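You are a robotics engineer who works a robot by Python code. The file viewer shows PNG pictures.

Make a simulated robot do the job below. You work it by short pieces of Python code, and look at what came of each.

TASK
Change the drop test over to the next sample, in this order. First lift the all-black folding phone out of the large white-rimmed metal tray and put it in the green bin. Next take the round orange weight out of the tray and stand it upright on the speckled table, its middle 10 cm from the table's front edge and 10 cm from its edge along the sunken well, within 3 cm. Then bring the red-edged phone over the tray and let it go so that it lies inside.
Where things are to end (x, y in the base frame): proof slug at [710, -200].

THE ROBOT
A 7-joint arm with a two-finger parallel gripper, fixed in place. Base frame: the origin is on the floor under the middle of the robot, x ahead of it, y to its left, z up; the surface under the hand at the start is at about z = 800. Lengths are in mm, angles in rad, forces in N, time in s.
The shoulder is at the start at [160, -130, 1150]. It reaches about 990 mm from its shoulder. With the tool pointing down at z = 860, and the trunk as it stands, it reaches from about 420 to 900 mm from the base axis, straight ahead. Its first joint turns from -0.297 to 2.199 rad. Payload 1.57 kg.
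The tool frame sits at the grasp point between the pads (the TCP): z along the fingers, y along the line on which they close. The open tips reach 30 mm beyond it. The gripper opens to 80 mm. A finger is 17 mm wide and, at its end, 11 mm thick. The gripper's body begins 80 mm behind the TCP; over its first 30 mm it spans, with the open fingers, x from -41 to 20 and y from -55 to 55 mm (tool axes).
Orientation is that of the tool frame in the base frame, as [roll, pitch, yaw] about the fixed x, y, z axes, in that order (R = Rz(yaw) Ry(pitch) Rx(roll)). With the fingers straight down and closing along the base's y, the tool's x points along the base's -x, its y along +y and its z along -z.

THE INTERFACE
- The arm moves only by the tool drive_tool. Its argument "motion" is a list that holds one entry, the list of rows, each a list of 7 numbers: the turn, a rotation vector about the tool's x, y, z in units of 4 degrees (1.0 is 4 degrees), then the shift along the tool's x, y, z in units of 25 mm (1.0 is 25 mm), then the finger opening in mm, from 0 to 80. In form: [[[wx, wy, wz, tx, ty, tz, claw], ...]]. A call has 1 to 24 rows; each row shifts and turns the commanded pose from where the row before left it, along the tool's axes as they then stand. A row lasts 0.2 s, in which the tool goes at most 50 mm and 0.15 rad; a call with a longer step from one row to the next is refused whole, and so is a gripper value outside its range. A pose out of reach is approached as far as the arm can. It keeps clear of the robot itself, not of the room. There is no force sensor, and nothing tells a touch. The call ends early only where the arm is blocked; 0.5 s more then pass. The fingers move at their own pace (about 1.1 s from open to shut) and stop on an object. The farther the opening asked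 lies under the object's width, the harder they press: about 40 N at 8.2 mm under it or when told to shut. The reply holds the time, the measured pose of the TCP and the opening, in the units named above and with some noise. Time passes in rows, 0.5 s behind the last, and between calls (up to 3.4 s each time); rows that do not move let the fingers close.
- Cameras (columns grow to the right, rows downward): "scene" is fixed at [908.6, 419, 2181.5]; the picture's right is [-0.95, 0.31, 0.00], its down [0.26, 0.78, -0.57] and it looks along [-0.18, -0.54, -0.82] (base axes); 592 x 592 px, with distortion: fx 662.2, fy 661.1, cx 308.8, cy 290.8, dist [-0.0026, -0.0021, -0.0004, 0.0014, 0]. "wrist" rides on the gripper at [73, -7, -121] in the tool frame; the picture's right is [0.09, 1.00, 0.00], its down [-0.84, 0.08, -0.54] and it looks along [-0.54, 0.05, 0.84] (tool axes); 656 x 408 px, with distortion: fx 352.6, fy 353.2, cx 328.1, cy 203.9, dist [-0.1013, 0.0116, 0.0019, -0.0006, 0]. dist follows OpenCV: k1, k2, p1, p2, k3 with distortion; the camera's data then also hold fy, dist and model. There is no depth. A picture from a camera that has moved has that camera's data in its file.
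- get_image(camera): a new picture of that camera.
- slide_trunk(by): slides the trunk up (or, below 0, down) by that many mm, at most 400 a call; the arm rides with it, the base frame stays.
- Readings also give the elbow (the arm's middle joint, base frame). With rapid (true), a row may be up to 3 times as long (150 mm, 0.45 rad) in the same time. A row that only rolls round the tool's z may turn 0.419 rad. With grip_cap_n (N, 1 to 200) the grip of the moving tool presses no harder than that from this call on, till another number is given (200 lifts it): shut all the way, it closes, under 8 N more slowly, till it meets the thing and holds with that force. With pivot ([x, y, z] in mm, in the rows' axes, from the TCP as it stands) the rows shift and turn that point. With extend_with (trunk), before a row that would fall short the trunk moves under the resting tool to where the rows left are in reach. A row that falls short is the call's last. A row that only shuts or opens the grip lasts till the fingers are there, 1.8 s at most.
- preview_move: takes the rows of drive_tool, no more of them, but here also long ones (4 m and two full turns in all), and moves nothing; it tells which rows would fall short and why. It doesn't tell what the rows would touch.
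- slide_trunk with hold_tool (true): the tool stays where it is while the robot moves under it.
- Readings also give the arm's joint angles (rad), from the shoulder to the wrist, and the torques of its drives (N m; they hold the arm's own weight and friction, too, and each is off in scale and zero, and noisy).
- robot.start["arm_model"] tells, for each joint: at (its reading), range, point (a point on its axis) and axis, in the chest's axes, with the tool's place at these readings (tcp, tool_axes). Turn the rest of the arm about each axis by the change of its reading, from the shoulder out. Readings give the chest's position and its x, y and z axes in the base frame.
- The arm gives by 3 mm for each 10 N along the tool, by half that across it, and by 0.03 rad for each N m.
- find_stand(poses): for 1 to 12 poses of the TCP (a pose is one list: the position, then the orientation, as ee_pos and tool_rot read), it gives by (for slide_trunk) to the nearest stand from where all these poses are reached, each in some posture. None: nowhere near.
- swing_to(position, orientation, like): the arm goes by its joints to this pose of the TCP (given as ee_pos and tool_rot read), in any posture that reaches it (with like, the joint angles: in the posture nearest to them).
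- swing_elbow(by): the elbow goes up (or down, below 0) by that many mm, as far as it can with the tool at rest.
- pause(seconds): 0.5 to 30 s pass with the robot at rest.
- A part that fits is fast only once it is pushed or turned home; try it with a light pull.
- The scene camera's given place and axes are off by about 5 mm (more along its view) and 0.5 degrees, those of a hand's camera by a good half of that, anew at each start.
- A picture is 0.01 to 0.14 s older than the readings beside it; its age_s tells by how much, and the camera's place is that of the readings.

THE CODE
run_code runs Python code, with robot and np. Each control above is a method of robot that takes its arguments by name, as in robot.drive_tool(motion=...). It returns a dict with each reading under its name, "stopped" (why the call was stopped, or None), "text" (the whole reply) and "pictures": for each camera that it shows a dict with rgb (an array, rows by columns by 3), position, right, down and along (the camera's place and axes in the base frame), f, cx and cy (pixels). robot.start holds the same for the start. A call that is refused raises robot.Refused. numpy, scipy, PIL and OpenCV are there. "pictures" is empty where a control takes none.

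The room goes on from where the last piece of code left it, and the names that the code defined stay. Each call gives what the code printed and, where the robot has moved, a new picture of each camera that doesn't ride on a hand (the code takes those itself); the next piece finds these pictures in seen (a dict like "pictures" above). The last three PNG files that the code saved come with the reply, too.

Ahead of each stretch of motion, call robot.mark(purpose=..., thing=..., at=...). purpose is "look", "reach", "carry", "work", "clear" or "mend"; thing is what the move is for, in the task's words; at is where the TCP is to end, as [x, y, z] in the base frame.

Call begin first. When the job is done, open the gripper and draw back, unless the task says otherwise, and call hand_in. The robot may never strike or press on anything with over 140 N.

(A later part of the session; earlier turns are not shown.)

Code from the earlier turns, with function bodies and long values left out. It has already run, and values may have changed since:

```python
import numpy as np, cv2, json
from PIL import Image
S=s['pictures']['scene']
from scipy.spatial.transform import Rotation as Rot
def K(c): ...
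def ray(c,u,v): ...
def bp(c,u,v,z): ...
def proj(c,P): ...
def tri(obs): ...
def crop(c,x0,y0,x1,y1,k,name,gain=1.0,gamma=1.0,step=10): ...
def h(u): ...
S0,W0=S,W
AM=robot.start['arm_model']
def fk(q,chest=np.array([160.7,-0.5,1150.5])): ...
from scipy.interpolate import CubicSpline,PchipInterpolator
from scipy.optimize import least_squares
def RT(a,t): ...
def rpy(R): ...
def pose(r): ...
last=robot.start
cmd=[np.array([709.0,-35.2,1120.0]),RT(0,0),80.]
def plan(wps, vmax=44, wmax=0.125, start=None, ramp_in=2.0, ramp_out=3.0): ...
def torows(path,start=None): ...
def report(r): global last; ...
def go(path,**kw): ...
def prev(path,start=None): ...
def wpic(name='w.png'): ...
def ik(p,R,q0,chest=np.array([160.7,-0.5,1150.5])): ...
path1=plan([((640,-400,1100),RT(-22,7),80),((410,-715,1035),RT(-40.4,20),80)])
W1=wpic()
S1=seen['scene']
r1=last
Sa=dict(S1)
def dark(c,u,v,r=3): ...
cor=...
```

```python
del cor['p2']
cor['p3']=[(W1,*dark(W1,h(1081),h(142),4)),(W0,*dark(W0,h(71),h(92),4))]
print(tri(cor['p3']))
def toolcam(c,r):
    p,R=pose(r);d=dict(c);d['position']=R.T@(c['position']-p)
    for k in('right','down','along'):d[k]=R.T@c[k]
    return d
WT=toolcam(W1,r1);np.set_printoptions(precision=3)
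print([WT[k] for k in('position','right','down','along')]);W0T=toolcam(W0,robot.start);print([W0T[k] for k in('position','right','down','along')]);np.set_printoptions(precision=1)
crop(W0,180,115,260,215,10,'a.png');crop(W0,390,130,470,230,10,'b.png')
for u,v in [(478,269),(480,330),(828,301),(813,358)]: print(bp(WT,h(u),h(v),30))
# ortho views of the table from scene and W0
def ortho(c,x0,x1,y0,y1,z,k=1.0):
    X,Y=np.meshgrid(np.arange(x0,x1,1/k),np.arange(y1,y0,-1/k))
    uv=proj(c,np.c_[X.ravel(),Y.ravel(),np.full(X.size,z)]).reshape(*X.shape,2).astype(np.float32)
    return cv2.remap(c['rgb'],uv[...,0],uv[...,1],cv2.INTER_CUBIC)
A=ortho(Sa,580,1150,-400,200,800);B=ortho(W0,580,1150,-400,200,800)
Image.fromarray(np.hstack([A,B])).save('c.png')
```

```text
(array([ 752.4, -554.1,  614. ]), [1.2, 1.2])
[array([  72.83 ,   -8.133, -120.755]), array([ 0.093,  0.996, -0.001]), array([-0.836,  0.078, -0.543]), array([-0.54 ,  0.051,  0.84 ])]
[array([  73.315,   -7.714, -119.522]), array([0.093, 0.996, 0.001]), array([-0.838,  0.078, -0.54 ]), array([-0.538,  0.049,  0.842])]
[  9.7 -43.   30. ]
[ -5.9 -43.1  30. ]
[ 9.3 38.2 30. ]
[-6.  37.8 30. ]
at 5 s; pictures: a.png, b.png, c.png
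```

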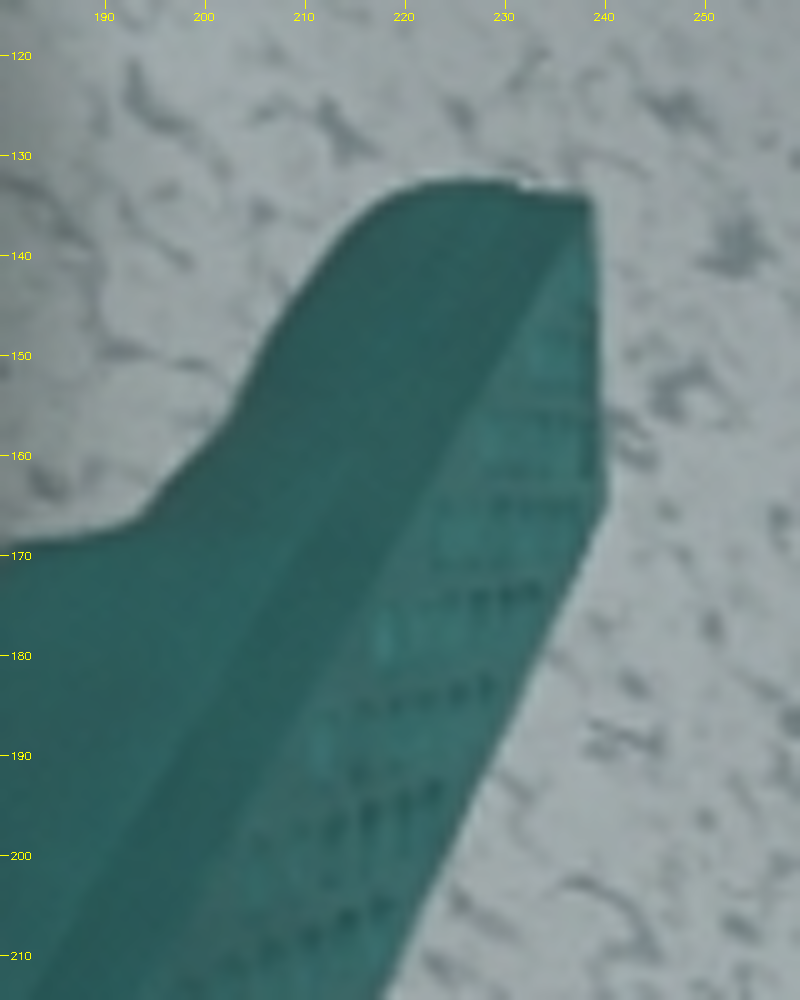

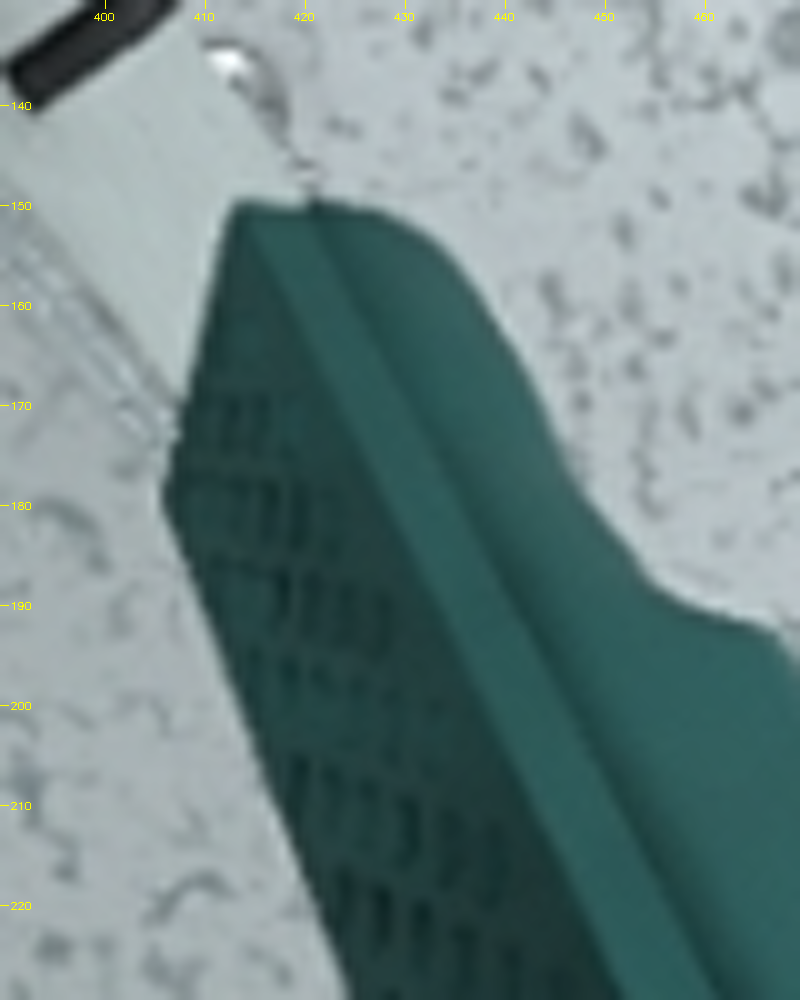

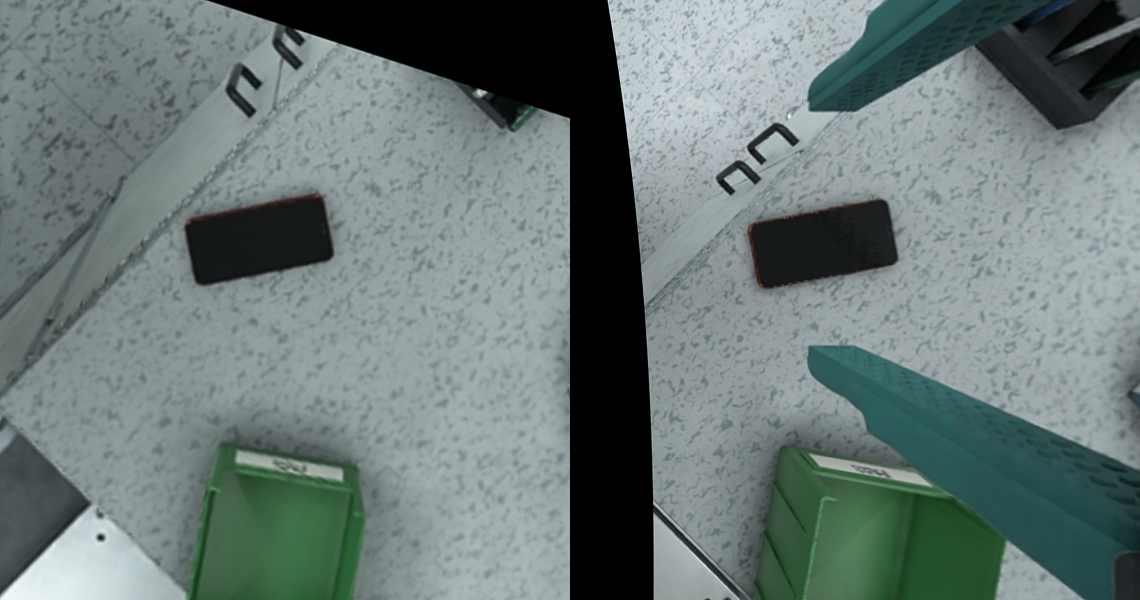

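```python
def hp(im):
    g=im.astype(np.float32).mean(2);return cv2.GaussianBlur(g,(0,0),1.5)-cv2.GaussianBlur(g,(0,0),8)
def match_plane(c1,c2,x0,x1,y0,y1,z,pts,r=22,sr=14,thr=0.6):
    A=hp(ortho(c1,x0,x1,y0,y1,z));B=hp(ortho(c2,x0,x1,y0,y1,z));out=[]
    for X,Y in pts:
        i,j=int(y1-Y),int(X-x0)
        if min(i,j)<r+sr or i+r+sr>=A.shape[0] or j+r+sr>=A.shape[1]: continue
        m=cv2.matchTemplate(B[i-r-sr:i+r+sr+1,j-r-sr:j+r+sr+1],A[i-r:i+r+1,j-r:j+r+1],cv2.TM_CCOEFF_NORMED)
        a,b=np.unravel_index(m.argmax(),m.shape)
        if m.max()<thr or not(0<a<2*sr and 0<b<2*sr):continue
        da=.5*(m[a-1,b]-m[a+1,b])/(m[a-1,b]-2*m[a,b]+m[a+1,b]);db=.5*(m[a,b-1]-m[a,b+1])/(m[a,b-1]-2*m[a,b]+m[a,b+1])
        d=np.array([b+db-sr,-(a+da-sr)]);out.append(((X,Y),d,m.max(),[(c1,*proj(c1,[X,Y,z])[0]),(c2,*proj(c2,[X+d[0],Y+d[1],z])[0])]))
    return out
tp=[(700,-160),(700,-220),(760,-150),(760,-210),(740,-270),(820,-110),(880,-100),(940,-100),(1000,-110),(960,-40),(1020,-40),(1080,-100),(1080,-160),(960,30),(920,50),(1020,20),(1080,-30),(720,-110)]
M=match_plane(Sa,W0,580,1150,-400,200,800,tp)
for m in M: print(m[:3])
for i,m in enumerate(M): cor['T%d'%i]=m[3]
W0['rd']=robot.start;W1['rd']=r1
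# nominal mount
MP=np.array([73.05,-7.4,-120.7]);MR=Rot.from_matrix(np.array([[.093,.996,0.],[-.837,.078,-.541],[-.539,.050,.841]]).T)
FT=[((238.6,134.2),(1,-1)),((240.2,164.8),(-1,-1)),((413.2,149.6),(1,1)),((405.8,179),(-1,1))]
def mkcam(c,p,R):
    d=dict(c);d['position']=p;d['right'],d['down'],d['along']=R.T;return d
def camR(c): return Rot.from_matrix(np.array([c['right'],c['down'],c['along']]).T)
def fixS(c,x): return mkcam(c,c['position']+x[:3],(Rot.from_rotvec(x[3:6])*camR(c)).as_matrix())
def fixW(c,x,e=np.zeros(6)):
    Rc=camR(c);Rt=Rc*MR.inv()
    return mkcam(c,c['position']+Rt.apply(x[:3])+e[:3],(Rot.from_rotvec(e[3:])*Rt*Rot.from_rotvec(x[3:6])*MR).as_matrix())
def bundle(cor,Ws,planes,verbose=True):
    keys=list(cor);P0=np.array([tri(cor[k])[0] for k in keys]);nw=len(Ws);pk=list(planes)
    def un(x):
        xs,xw=x[:6],x[6:12];E=x[12:12+6*nw].reshape(-1,6);o=12+6*nw
        return xs,xw,E,x[o],x[o+1:o+1+len(pk)],x[o+1+len(pk):].reshape(-1,3)
    def f(x):
        xs,xw,E,fw,Z,P=un(x)
        cams={id(w):fixW(w,xw,E[i]) for i,w in enumerate(Ws)};cs=fixS(Sa,xs)
        res=[xs[:3]/5,xs[3:]/0.007,xw[:3]/2.5,xw[3:]/0.004,(E[:,:3]/0.5).ravel(),(E[:,3:]/0.002).ravel()]
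        by={}
        for k,p in zip(keys,P):
            for c,u,v in cor[k]: by.setdefault(id(c) if id(c) in cams else 0,[]).append((p,(u,v),1.0 if k[0] in 'scbr' else 0.35))
            for j,n in enumerate(pk):
                if k[0]==n: res.append([(p[2]-Z[j])/0.3])
        for i,l in by.items():
            res.append(((proj(cams.get(i,cs),[a[0] for a in l])-np.array([a[1] for a in l]))/np.array([a[2] for a in l])[:,None]).ravel())
        for j,n in enumerate(pk): res.append([(Z[j]-planes[n][0])/planes[n][1]])
        ct=mkcam(Ws[0],MP+xw[:3],(Rot.from_rotvec(xw[3:])*MR).as_matrix())
        res.append(((proj(ct,[(s[0]*fw,s[1]*40,30) for _,s in FT])-np.array([a for a,_ in FT]))/1.0).ravel())
        return np.concatenate(res)
    x0=np.r_[np.zeros(12+6*nw),8,[planes[n][0] for n in pk],P0.ravel()]
    o=least_squares(f,x0,x_scale='jac',loss='soft_l1',f_scale=2.0);xs,xw,E,fw,Z,P=un(o.x)
    sd=np.sqrt(np.diag(np.linalg.inv(o.jac.T@o.jac)));sds=un(sd)
    print('cost',o.cost,'n',len(o.fun),'max',np.abs(o.fun).max(),'scene',xs[:3],np.degrees(xs[3:]).round(2).tolist(),'wrist',xw[:3],np.degrees(xw[3:]).round(2).tolist(),'fw',fw,'Z',Z,'+-',sds[4])
    return xs,xw,E,dict(zip(pk,Z)),dict(zip(keys,P))
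xs,xw,E,Z,PP=bundle(cor,[W0,W1],{'T':(800,4),'h':(780,30)})
for k in PP:
    if k[0]!='T':print(k,PP[k])
print(np.linalg.norm(PP['h1']-PP['h2']),np.linalg.norm(PP['h3']-PP['h2']),np.linalg.norm(PP['h4']-PP['h5'])/2)
```

```text
((700, -160), array([-7.7, -3.2]), np.float32(0.91948915))
((700, -220), array([-7.5, -2.3]), np.float32(0.78805053))
((760, -150), array([-8.4, -3.7]), np.float32(0.94834286))
((760, -210), array([-8.8, -3.1]), np.float32(0.9626382))
((740, -270), array([-9.1, -2.3]), np.float32(0.94575745))
((820, -110), array([-8.9, -4.5]), np.float32(0.9527446))
((880, -100), array([-9.5, -5. ]), np.float32(0.9661964))
((940, -100), array([-10.5,  -5.6]), np.float32(0.96237487))
((1000, -110), array([-11.4,  -5.9]), np.float32(0.96070224))
((960, -40), array([-10.4,  -6.6]), np.float32(0.9608006))
((1020, -40), array([-11.3,  -7.1]), np.float32(0.969064))
((1080, -100), array([-12.8,  -6.9]), np.float32(0.97560114))
((1080, -160), array([-13.2,  -6. ]), np.float32(0.9751643))
((960, 30), array([-9.7, -7.5]), np.float32(0.9751882))
((920, 50), array([-9. , -7.3]), np.float32(0.97095054))
((1020, 20), array([-10.7,  -8.2]), np.float32(0.9686189))
((1080, -30), array([-12.4,  -7.9]), np.float32(0.9600681))
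((720, -110), array([-7.7, -3.8]), np.float32(0.960157))
cost 5.438449724969078 n 173 max 1.4514444171638559 scene [ 0.1 -1.8 -3.2] [-0.05, -0.02, -0.27] wrist [-2.1  2.1  0.7] [0.06, -0.19, -0.17] fw 7.819391665013607 Z [794.2 786.4] +- [2.3 2.4]
h1 [  446.7 -1133.7   786.4]
h2 [  381.9 -1068.7   786.4]
h3 [  319.6 -1005.7   786.4]
h4 [ 441.5 -876.5  786.4]
h5 [  567.6 -1003.8   786.4]
p1 [ 645.7 -668.   611.8]
s1 [ 494.  -775.1  791.9]
s2 [ 645.8 -926.9  792.7]
c1 [  433.7 -1222.6   831.3]
c2 [ 677.9 -976.9  826.1]
p3 [ 759.  -554.4  611.4]
91.78679310264899 88.57649127546148 89.61705411958222
at 5 s; pictures: none, as the robot has not moved
```

```python
Sc=fixS(Sa,xs);W1c=fixW(W1,xw,E[1]);W0c=fixW(W0,xw,E[0])
for a,b in [((340.2,150),(136.3,65.8)),((333,164),(194.8,68.3)),((297.2,138.2),(168.8,157.3))]:
    print(tri([(Sc,*a),(W1c,*b)]),bp(W1c,*b,799))
print('bottom',bp(W1c,140.5,58.5,786.4),bp(W1c,200,62.3,786.4))
print('slug',tri([(Sc,348,172),(W1c,219.5,28.5)]))
def grid(im,x0,x1,y0,y1,k,st=20):
    im=im.copy()
    for x in range(int(np.ceil(x0/st))*st,x1,st):
        X=int((x-x0)*k);cv2.line(im,(X,0),(X,8),(255,255,0));cv2.putText(im,str(x),(X-12,20),0,.35,(255,255,0))
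    for y in range(int(np.ceil(y0/st))*st,y1,st):
        Y=int((y1-y)*k);cv2.line(im,(0,Y),(8,Y),(255,255,0));cv2.putText(im,str(y),(10,Y+4),0,.35,(255,255,0))
    return im
box=(330,530,-1050,-770)
Image.fromarray(np.hstack([grid(ortho(c,*box,799,3),*box,3) for c in(Sc,W1c)])).save('a.png')
Image.fromarray(np.hstack([grid(ortho(c,*box,828,3),*box,3) for c in(Sc,W1c)])).save('b.png')
crop(W0,0,60,190,250,6,'c.png',gamma=0.7)
```

```text
(array([ 360.7, -939.6,  798.4]), [0.3, 0.3]) [ 360.6 -938.6  799. ]
(array([ 401. , -889.2,  800. ]), [0.9, 0.9]) [ 400.9 -888.9  799. ]
(array([  466.7, -1027.3,   800. ]), [0.1, 0.1]) [  467.2 -1028.7   799. ]
bottom [ 359.7 -937.8  786.4] [ 402.4 -887.6  786.4]
slug (array([ 381.6, -818.8,  828.4]), [1.1, 1.1])
at 5 s; pictures: a.png, b.png, c.png
```

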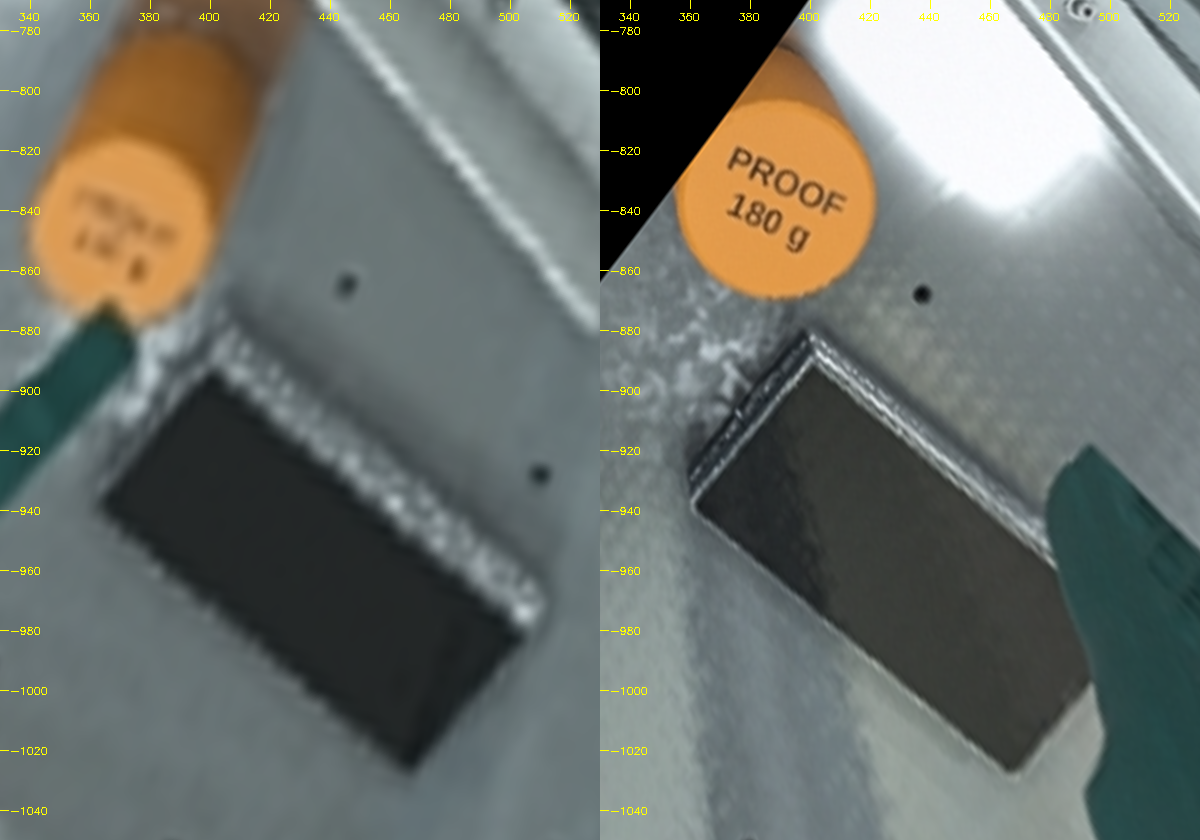

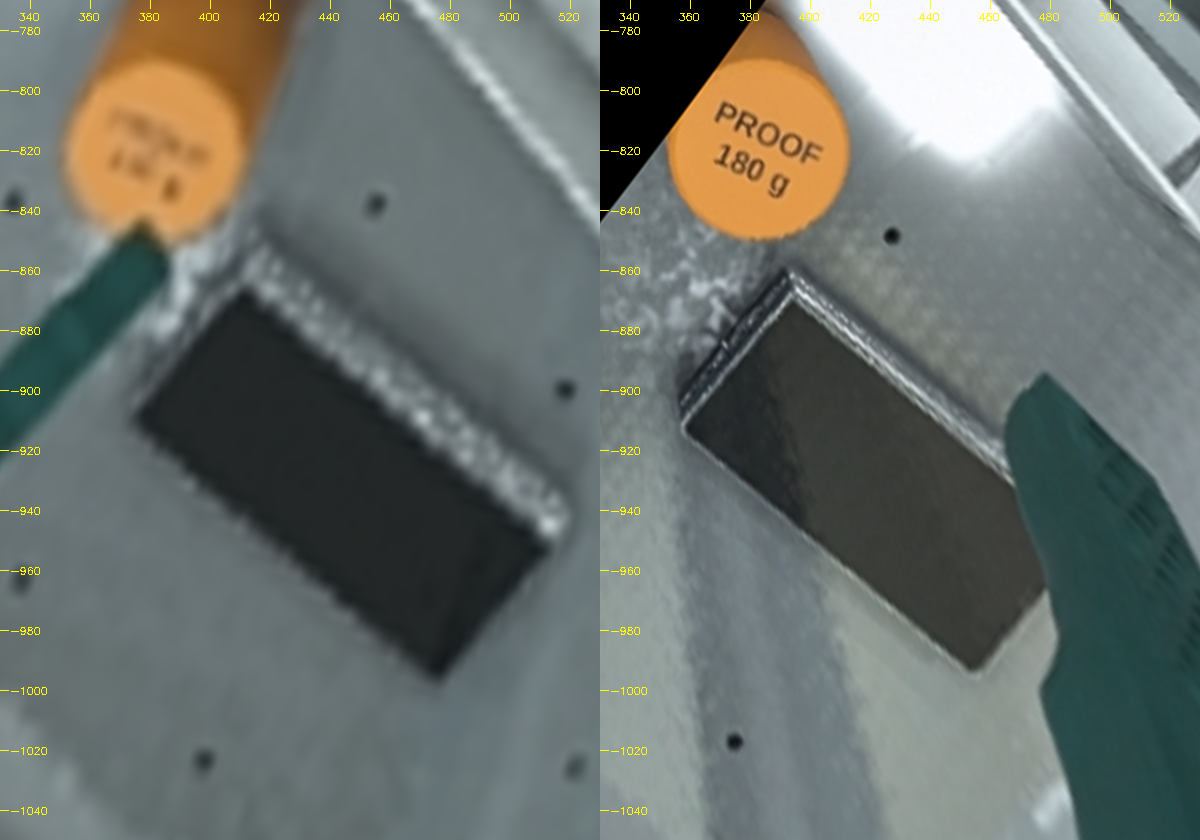

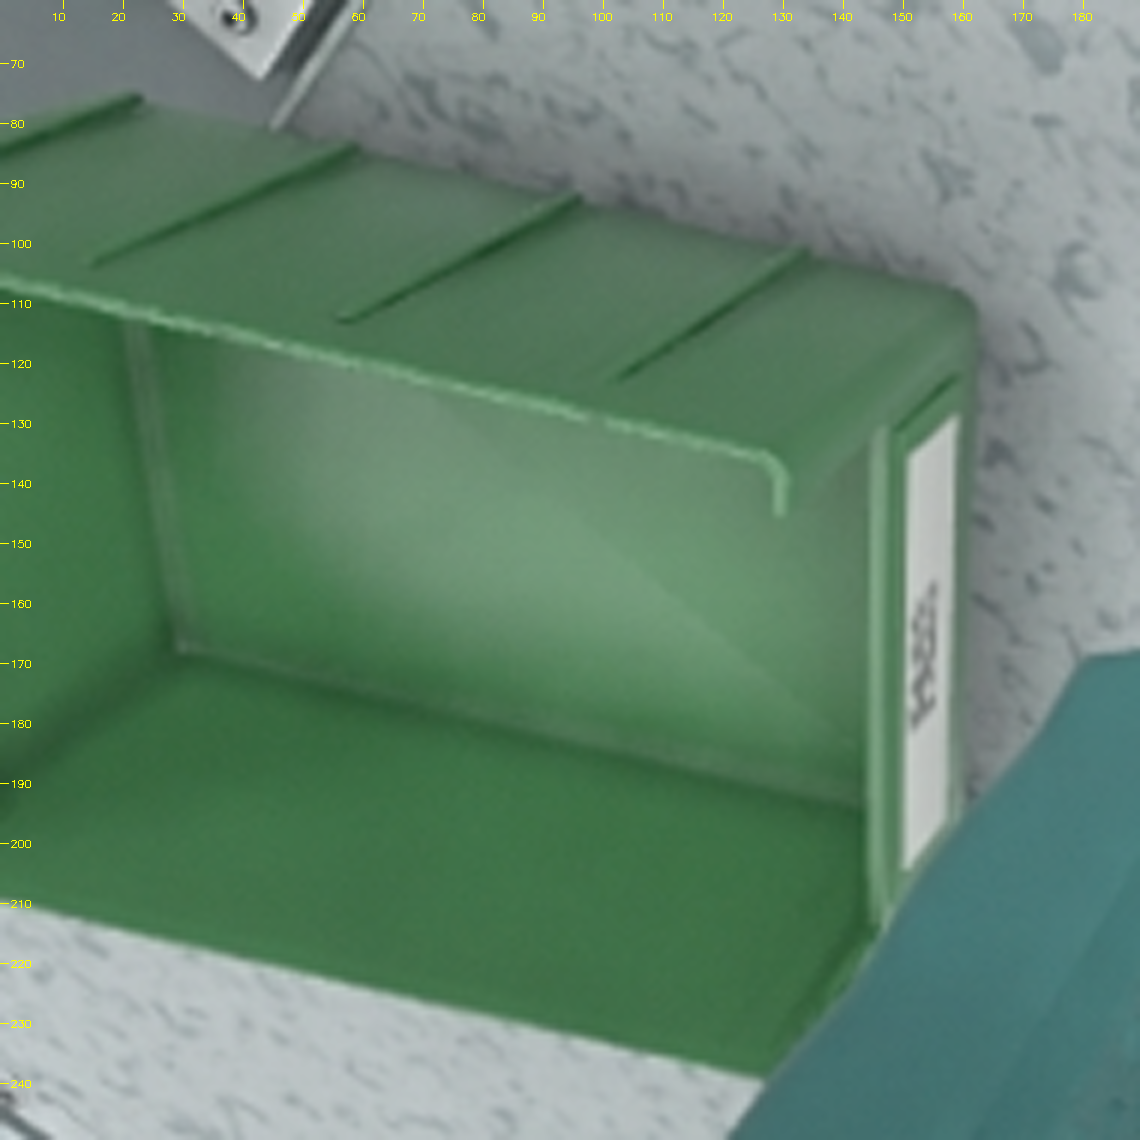

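```python
for n,a,b in [('notch',(259.3,377.3),(129.5,145.3)),('floor far corner',(199.5,328),(29.5,167)),('label TR',(256,389.3),(151,135)),('label BR',(256.3,394),(159,128.7)),('label TL',(208,395.3),(150,204.5)),('top far front',(195.3,384.3),(129,239.5))]:
    print(n,tri([(Sc,*a),(W0c,*b)]))
box=(740,980,-520,-200)
Image.fromarray(np.hstack([grid(ortho(Sc,*box,z,2.5),*box,2.5) for z in(798,875)])).save('a.png')
crop(Sa,180,290,275,410,9,'b.png',gamma=0.6)
Cph=np.array([434.3,-958.4]);aph=-40.07;uph=np.array([np.cos(np.radians(aph)),np.sin(np.radians(aph))])
def grasp(C,a,t,zf,clear=1.5,off=0,hh=6):
    R=RT(a,t);low=R@np.array([8,0,30.]);u=np.array([np.cos(np.radians(a)),np.sin(np.radians(a))])
    tr=np.radians(t);sh=(hh/np.tan(tr)*0.5-hh*np.tan(tr)*0.5) if t>15 else 8
    p=np.r_[np.array(C)+u*(off-sh),zf+clear]-low
    return p,R
for t in (35,38,40,42,45):
  for off in (0,-8):
    p,R=grasp(Cph,aph,t,786.4,off=off)
    o=[]
    for dz in(0,-140):
        q,e=ik(p,R,np.array([1.3,1.3,0,.8,0,.5,-.8]),np.array([160.7,-.5,1150.5+dz]));o+=[np.round(q,2).tolist(),round(e,1)]
    print(t,off,p,o,robot.find_stand(poses=[list(map(float,np.r_[p,rpy(R)]))])['text'])
```

```text
notch (array([ 803.7, -240.3,  897.7]), [0.1, 0.1])
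floor far corner (array([ 897. , -464.5,  801.7]), [0.3, 0.3])
label TR (array([ 814.4, -242.1,  842.7]), [0.1, 0.1])
label BR (array([ 815.3, -242.1,  819.3]), [0.0, 0.0])
label TL (array([ 919.2, -262.3,  840.8]), [0.0, 0.0])
top far front (array([ 938.5, -269.7,  894.8]), [0.9, 0.9])
35 0 [ 424.5 -950.1  817.1] [[1.37, 1.67, 0.25, 0.21, 0.22, 0.8, -0.87], np.float64(3.9), [1.41, 1.35, 0.24, 0.52, 0.21, 0.81, -0.82], np.float64(0.0)] by: None
35 -8 [ 418.4 -945.   817.1] [[1.39, 1.63, 0.26, 0.31, 0.22, 0.76, -0.9], np.float64(0.0), [1.43, 1.3, 0.25, 0.61, 0.21, 0.77, -0.84], np.float64(0.0)] by: None
38 0 [ 423.8 -949.6  816.5] [[1.4, 1.63, 0.3, 0.32, 0.24, 0.71, -0.94], np.float64(0.0), [1.44, 1.31, 0.29, 0.63, 0.22, 0.71, -0.87], np.float64(0.0)] by: None
38 -8 [ 417.7 -944.5  816.5] [[1.44, 1.56, 0.34, 0.48, 0.23, 0.63, -0.97], np.float64(0.0), [1.46, 1.28, 0.31, 0.71, 0.22, 0.68, -0.89], np.float64(0.0)] by: None
40 0 [ 423.4 -949.3  816. ] [[1.44, 1.59, 0.36, 0.44, 0.24, 0.62, -1.0], np.float64(0.0), [1.47, 1.29, 0.33, 0.69, 0.23, 0.65, -0.91], np.float64(0.0)] by: None
40 -8 [ 417.3 -944.1  816. ] [[1.47, 1.55, 0.39, 0.55, 0.23, 0.57, -1.02], np.float64(0.0), [1.49, 1.27, 0.35, 0.76, 0.23, 0.62, -0.92], np.float64(0.0)] by: None
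42 0 [ 423.  -948.9  815.5] [[1.47, 1.57, 0.41, 0.51, 0.24, 0.56, -1.05], np.float64(0.0), [1.5, 1.28, 0.38, 0.74, 0.24, 0.6, -0.95], np.float64(0.0)] by: None
42 -8 [ 416.9 -943.7  815.5] [[1.5, 1.54, 0.44, 0.6, 0.23, 0.51, -1.07], np.float64(0.0), [1.52, 1.26, 0.4, 0.8, 0.23, 0.57, -0.96], np.float64(0.0)] by: None
45 0 [ 422.4 -948.4  814.8] [[1.51, 1.57, 0.5, 0.59, 0.24, 0.48, -1.13], np.float64(0.0), [1.54, 1.28, 0.45, 0.81, 0.24, 0.52, -1.0], np.float64(0.0)] by: None
45 -8 [ 416.3 -943.2  814.8] [[1.54, 1.54, 0.53, 0.67, 0.21, 0.45, -1.14], np.float64(0.0), [1.56, 1.26, 0.47, 0.86, 0.23, 0.5, -1.01], np.float64(0.0)] by: -200.0
at 5 s; pictures: scene, a.png, b.png
```

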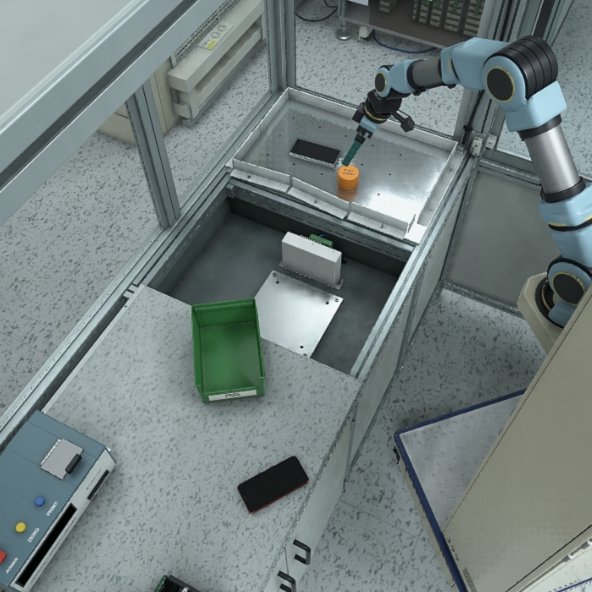

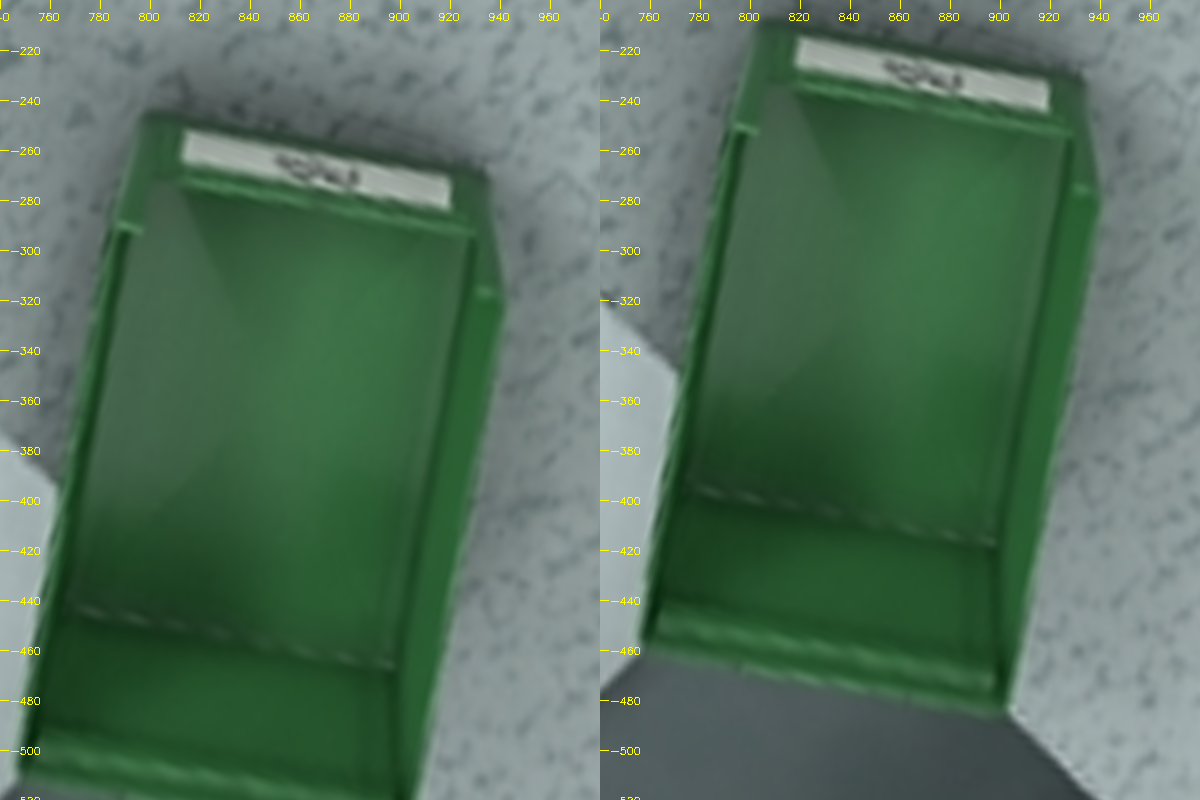

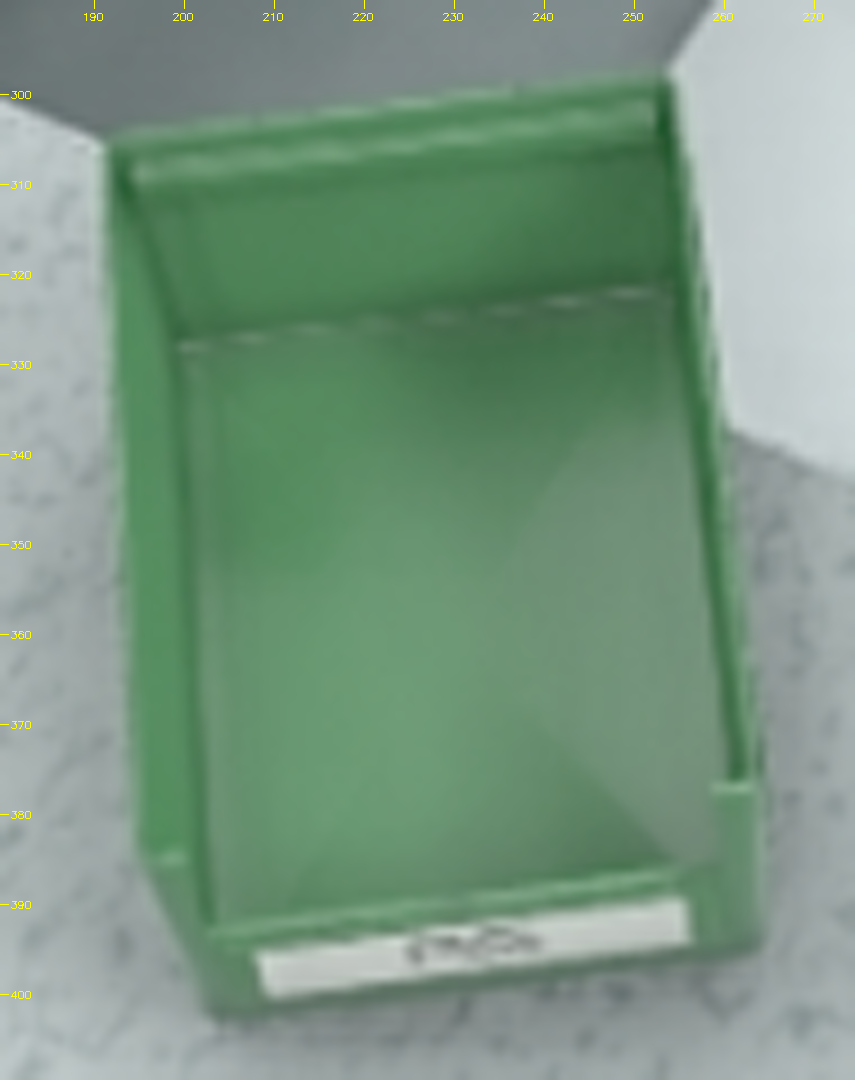

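```python
TB=38
G,RG=grasp(Cph,aph,TB,786.4,off=-4)
pre=G+np.r_[-22*uph,50];hi=pre+[0,0,120]
print(G,pre,hi)
path2=plan([(hi,RG,80)]);prev(path2)
prev(plan([(hi,RG,80),(pre,RG,80),(G,RG,80)]))
ch=np.array([160.7,-.5,1030.5])
ab=-100.9;ub=np.array([np.cos(np.radians(ab)),np.sin(np.radians(ab))]);Fb=np.array([867.,-252.])
B,RB=grasp(Fb+116*ub,ab,TB,799,off=-4)
q=np.array(last['joint angles'])
for p,R in [(G,RG),(B+[0,0,120],RB),(B,RB)]:
    q,e=ik(p,R,q,ch);print(p,np.round(q,2).tolist(),e,fk(q,ch)[2][3])
print(robot.find_stand(poses=[list(map(float,np.r_[B,rpy(RB)]))])['text'])
```

```text
[ 420.8 -947.   816.5] [ 403.9 -932.9  866.5] [ 403.9 -932.9  986.5]
8 rows: every row is in reach
12 rows: every row is in reach
[ 420.8 -947.   816.5] [1.4, 1.31, 0.11, 0.66, 0.48, 0.7, -0.99] 0.005001396926982312 [ 234.1 -523.2 1096.9]
[ 848.4 -348.6  949.1] [0.38, 1.13, 0.74, 0.85, 1.85, -1.6, -1.16] 0.0043636995772268145 [ 520.1 -246.  1175.4]
[ 848.4 -348.6  829.1] [0.38, 1.28, 0.7, 0.89, 1.8, -1.48, -1.03] 0.0004342455942907548 [ 535.7 -253.2 1118.8]
by: -100.0
at 5 s; pictures: scene
```

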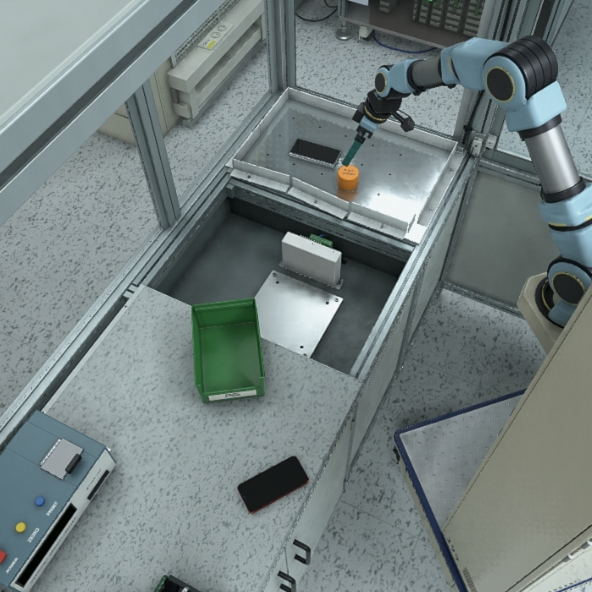

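```python
robot.mark(purpose='reach',thing='all-black folding phone',at=[float(x) for x in pre])
go(path2)
W2=wpic('w2.png');W2['rd']=last
r=robot.slide_trunk(by=-120)
cmd[0]=cmd[0]+[0,0,-120];report(r)
W3=wpic('w3.png');W3['rd']=last
```

```text
t 7.4 stopped None p [ 404.4 -933.2  987. ] err [ 0.5 -0.3  0.5] roterr deg [-0. -0.  0.] grip 79.8
 q [1.435, 1.162, 0.143, 0.834, 0.463, 0.679, -1.007] tau [-0.04, -44.85, 1.89, -8.92, 0.63, -0.54, -0.16] elbow [216.5, -511.7, 1274.9] chest [160.6, -1.5, 1150.2]
t 9.4 stopped None p [ 404.5 -933.5  867.2] err [ 0.6 -0.6  0.7] roterr deg [-0. -0.  0.] grip 79.8
 q [1.422, 1.159, 0.112, 0.836, 0.503, 0.682, -1.025] tau [-0.54, -44.18, 1.57, -9.25, 0.55, -0.61, -0.17] elbow [219.4, -511.6, 1154.2] chest [160.7, -0.8, 1029.7]
at 9 s; pictures: scene, w2.png, w3.png
```

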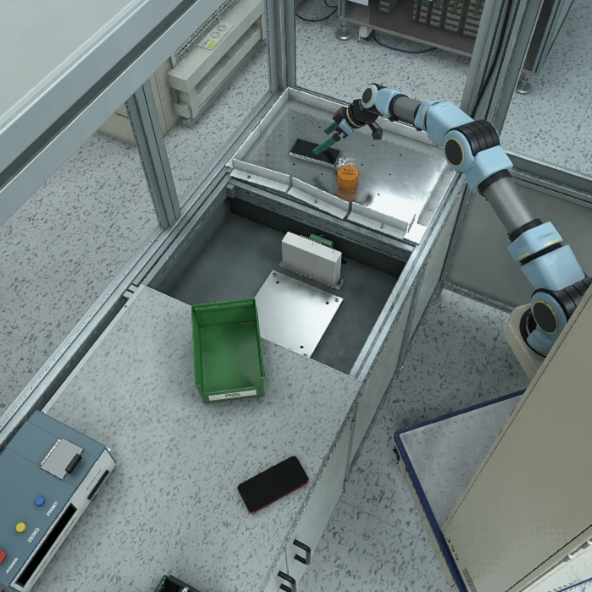

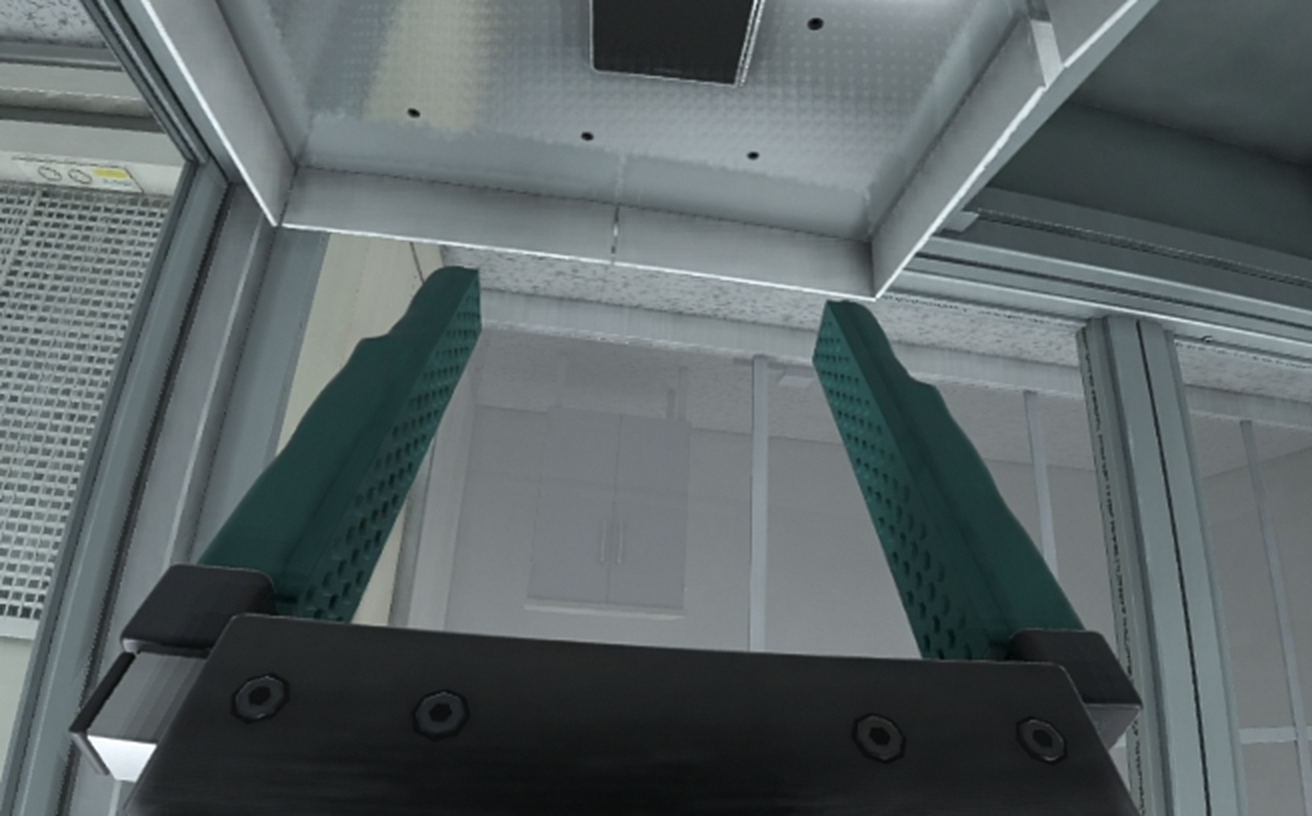

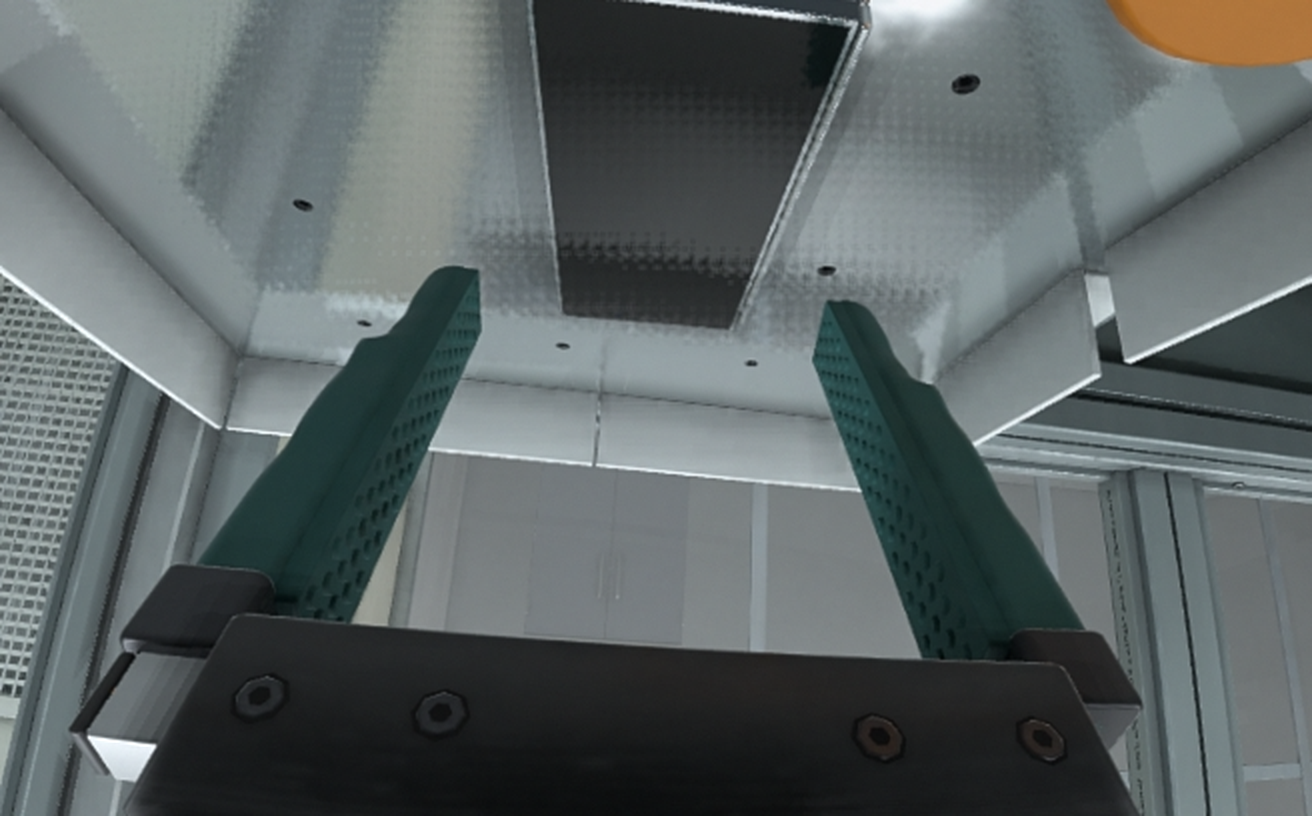

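```python
def add(k,c,u,v,r=4): cor.setdefault(k,[]).append((c,*dark(c,u,v,r)))
add('h1',W2,h(413),h(113));add('h1',W3,h(364),h(323))
add('h5',W2,h(753),h(155));add('h5',W3,h(751),h(363))
add('h6',W2,h(587),h(136));add('h6',W3,h(562),h(346));add('h6',Sa,279.7,135.3,3)
add('h7',W2,h(815),h(23),6);add('h7',W3,h(826),h(270),6);add('h7',Sa,293.6,163.8,3)
add('h2',W3,h(302),h(205),6);add('h4',W3,h(965),h(84),9)
xs,xw,E,Z,PP=bundle(cor,[W0,W1,W2,W3],{'T':(800,4),'h':(780,30)})
Sc=fixS(Sa,xs);W0c,W1c,W2c,W3c=[fixW(w,xw,e) for w,e in zip([W0,W1,W2,W3],E)]
print(E[:,:3],np.degrees(E[:,3:]).round(2).tolist())
for k in PP:
    if k[0]=='h':print(k,PP[k])
print('D',tri([(W1c,168.8,157.3),(W2c,h(592),h(69)),(W3c,h(562),h(314))]))
print('C',tri([(W2c,h(738),h(85)),(W3c,h(732),h(329))]))
print('B',tri([(W1c,194.8,68.3),(W3c,h(856),h(24))]))
box=(330,530,-1050,-850)
ims=[grid(ortho(c,*box,Z['h']+13,3),*box,3) for c in(W1c,W3c)]
Image.fromarray(np.hstack(ims)).save('a.png')
crop(W3,250,0,450,180,6,'b.png',gamma=0.8)
```

```text
cost 6.762270210842049 n 211 max 1.2946146552137918 scene [-0.  -1.9 -3.5] [-0.06, -0.03, -0.28] wrist [-1.9  2.   0.6] [0.07, -0.24, -0.21] fw 7.8293131565997625 Z [794.8 788.6] +- [2.2 1. ]
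[[-0.  -0.   0.2]
 [ 0.1  0.1  0. ]
 [-0.1 -0.2 -0.1]
 [-0.   0.   0. ]] [[-0.04, -0.05, 0.01], [0.02, -0.03, 0.06], [-0.01, 0.04, -0.02], [0.01, -0.0, -0.01]]
h1 [  447.4 -1131.3   788.7]
h2 [  382.4 -1066.5   788.6]
h3 [  320.5 -1003.8   788.7]
h4 [ 441.7 -875.   788.7]
h5 [  567.7 -1002.    788.6]
h6 [  510.1 -1067.9   788.7]
h7 [ 506.5 -938.6  788.6]
D (array([  467. , -1025.7,   802.1]), [0.1, 0.1, 0.1])
C (array([ 508.7, -977.2,  801.8]), [0.4, 0.4])
B (array([ 401. , -887. ,  801.9]), [0.1, 0.1])
at 9 s; pictures: a.png, b.png
```

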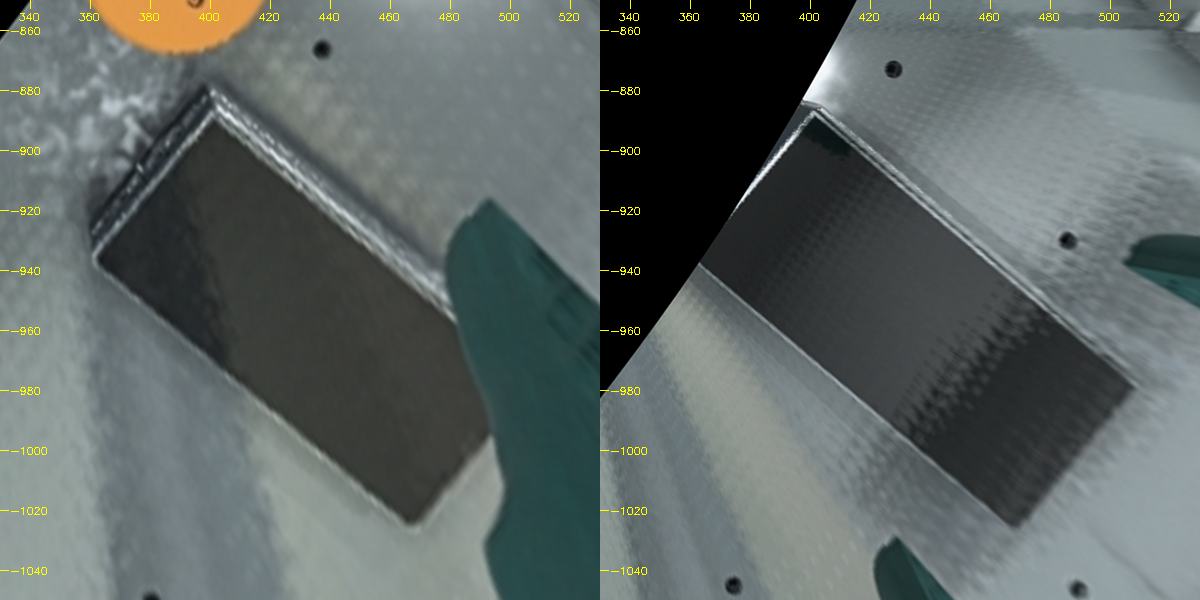

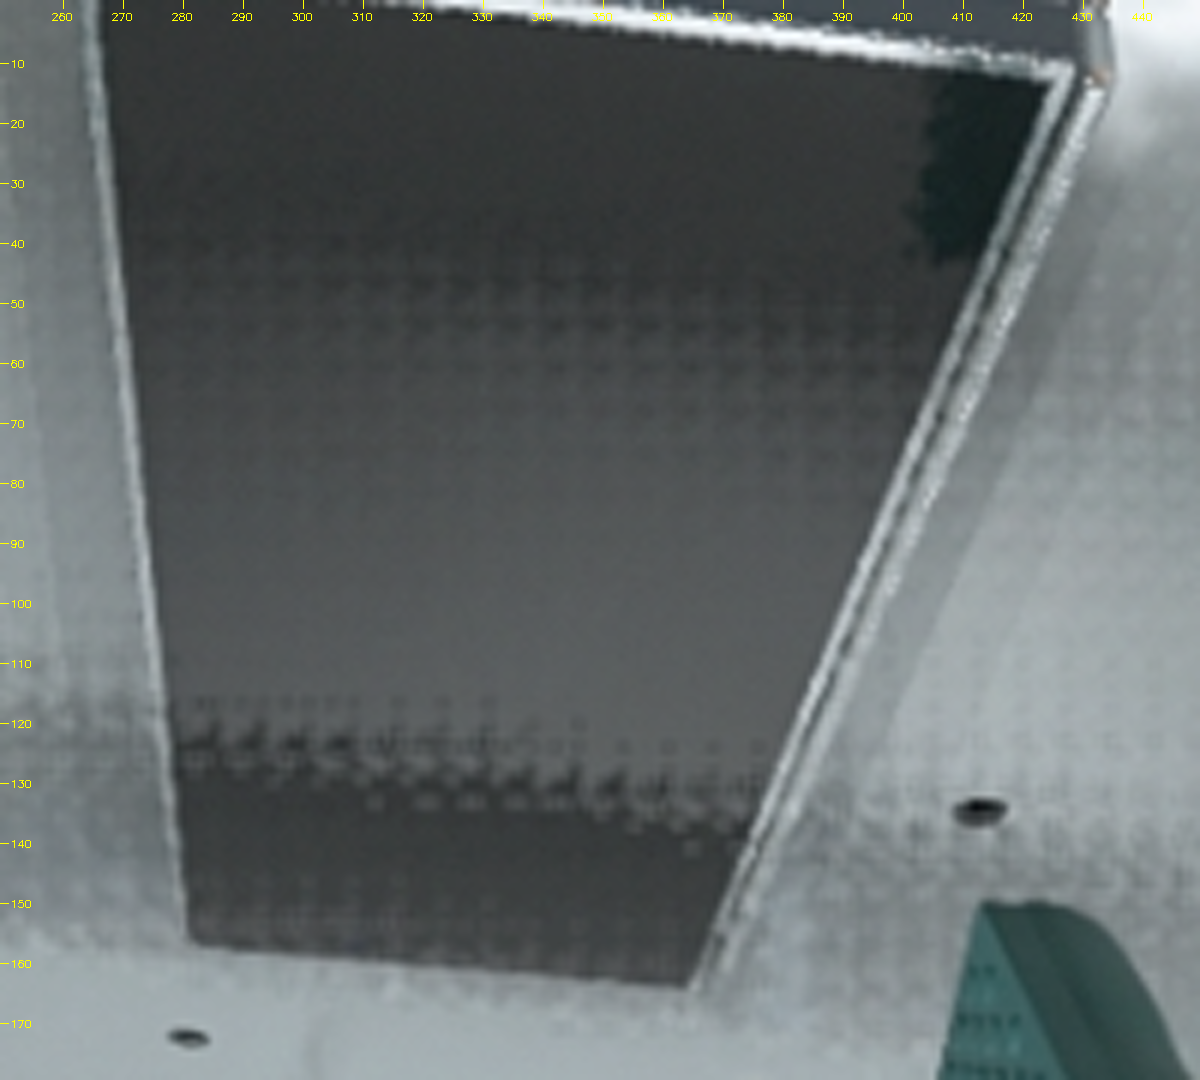

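```python
Cph=np.array([435.1,-955.3]);ZT=788.6
G,RG=grasp(Cph,aph,TB,ZT,clear=1.5,off=-1);G=G-[0.5,-0.5,0.5]
print(G)
robot.mark(purpose='reach',thing='all-black folding phone',at=[float(x) for x in G])
go(plan([(G+np.r_[-4*uph,18],RG,80),(G,RG,80)],vmax=18,ramp_in=1.5,ramp_out=3))
W4=wpic('w4.png');W4['rd']=last
```

```text
[ 423.4 -945.4  818.2]
t 11.0 stopped None p [ 423.7 -945.7  818.9] err [ 0.3 -0.3  0.7] roterr deg [ 0.  -0.1  0.1] grip 79.8
 q [1.389, 1.3, 0.101, 0.672, 0.489, 0.695, -0.993] tau [-0.48, -45.64, 1.01, -9.09, 0.48, -0.5, -0.08] elbow [235.9, -521.2, 1098.2] chest [160.7, -0.8, 1029.7]
at 11 s; pictures: scene, w4.png
```

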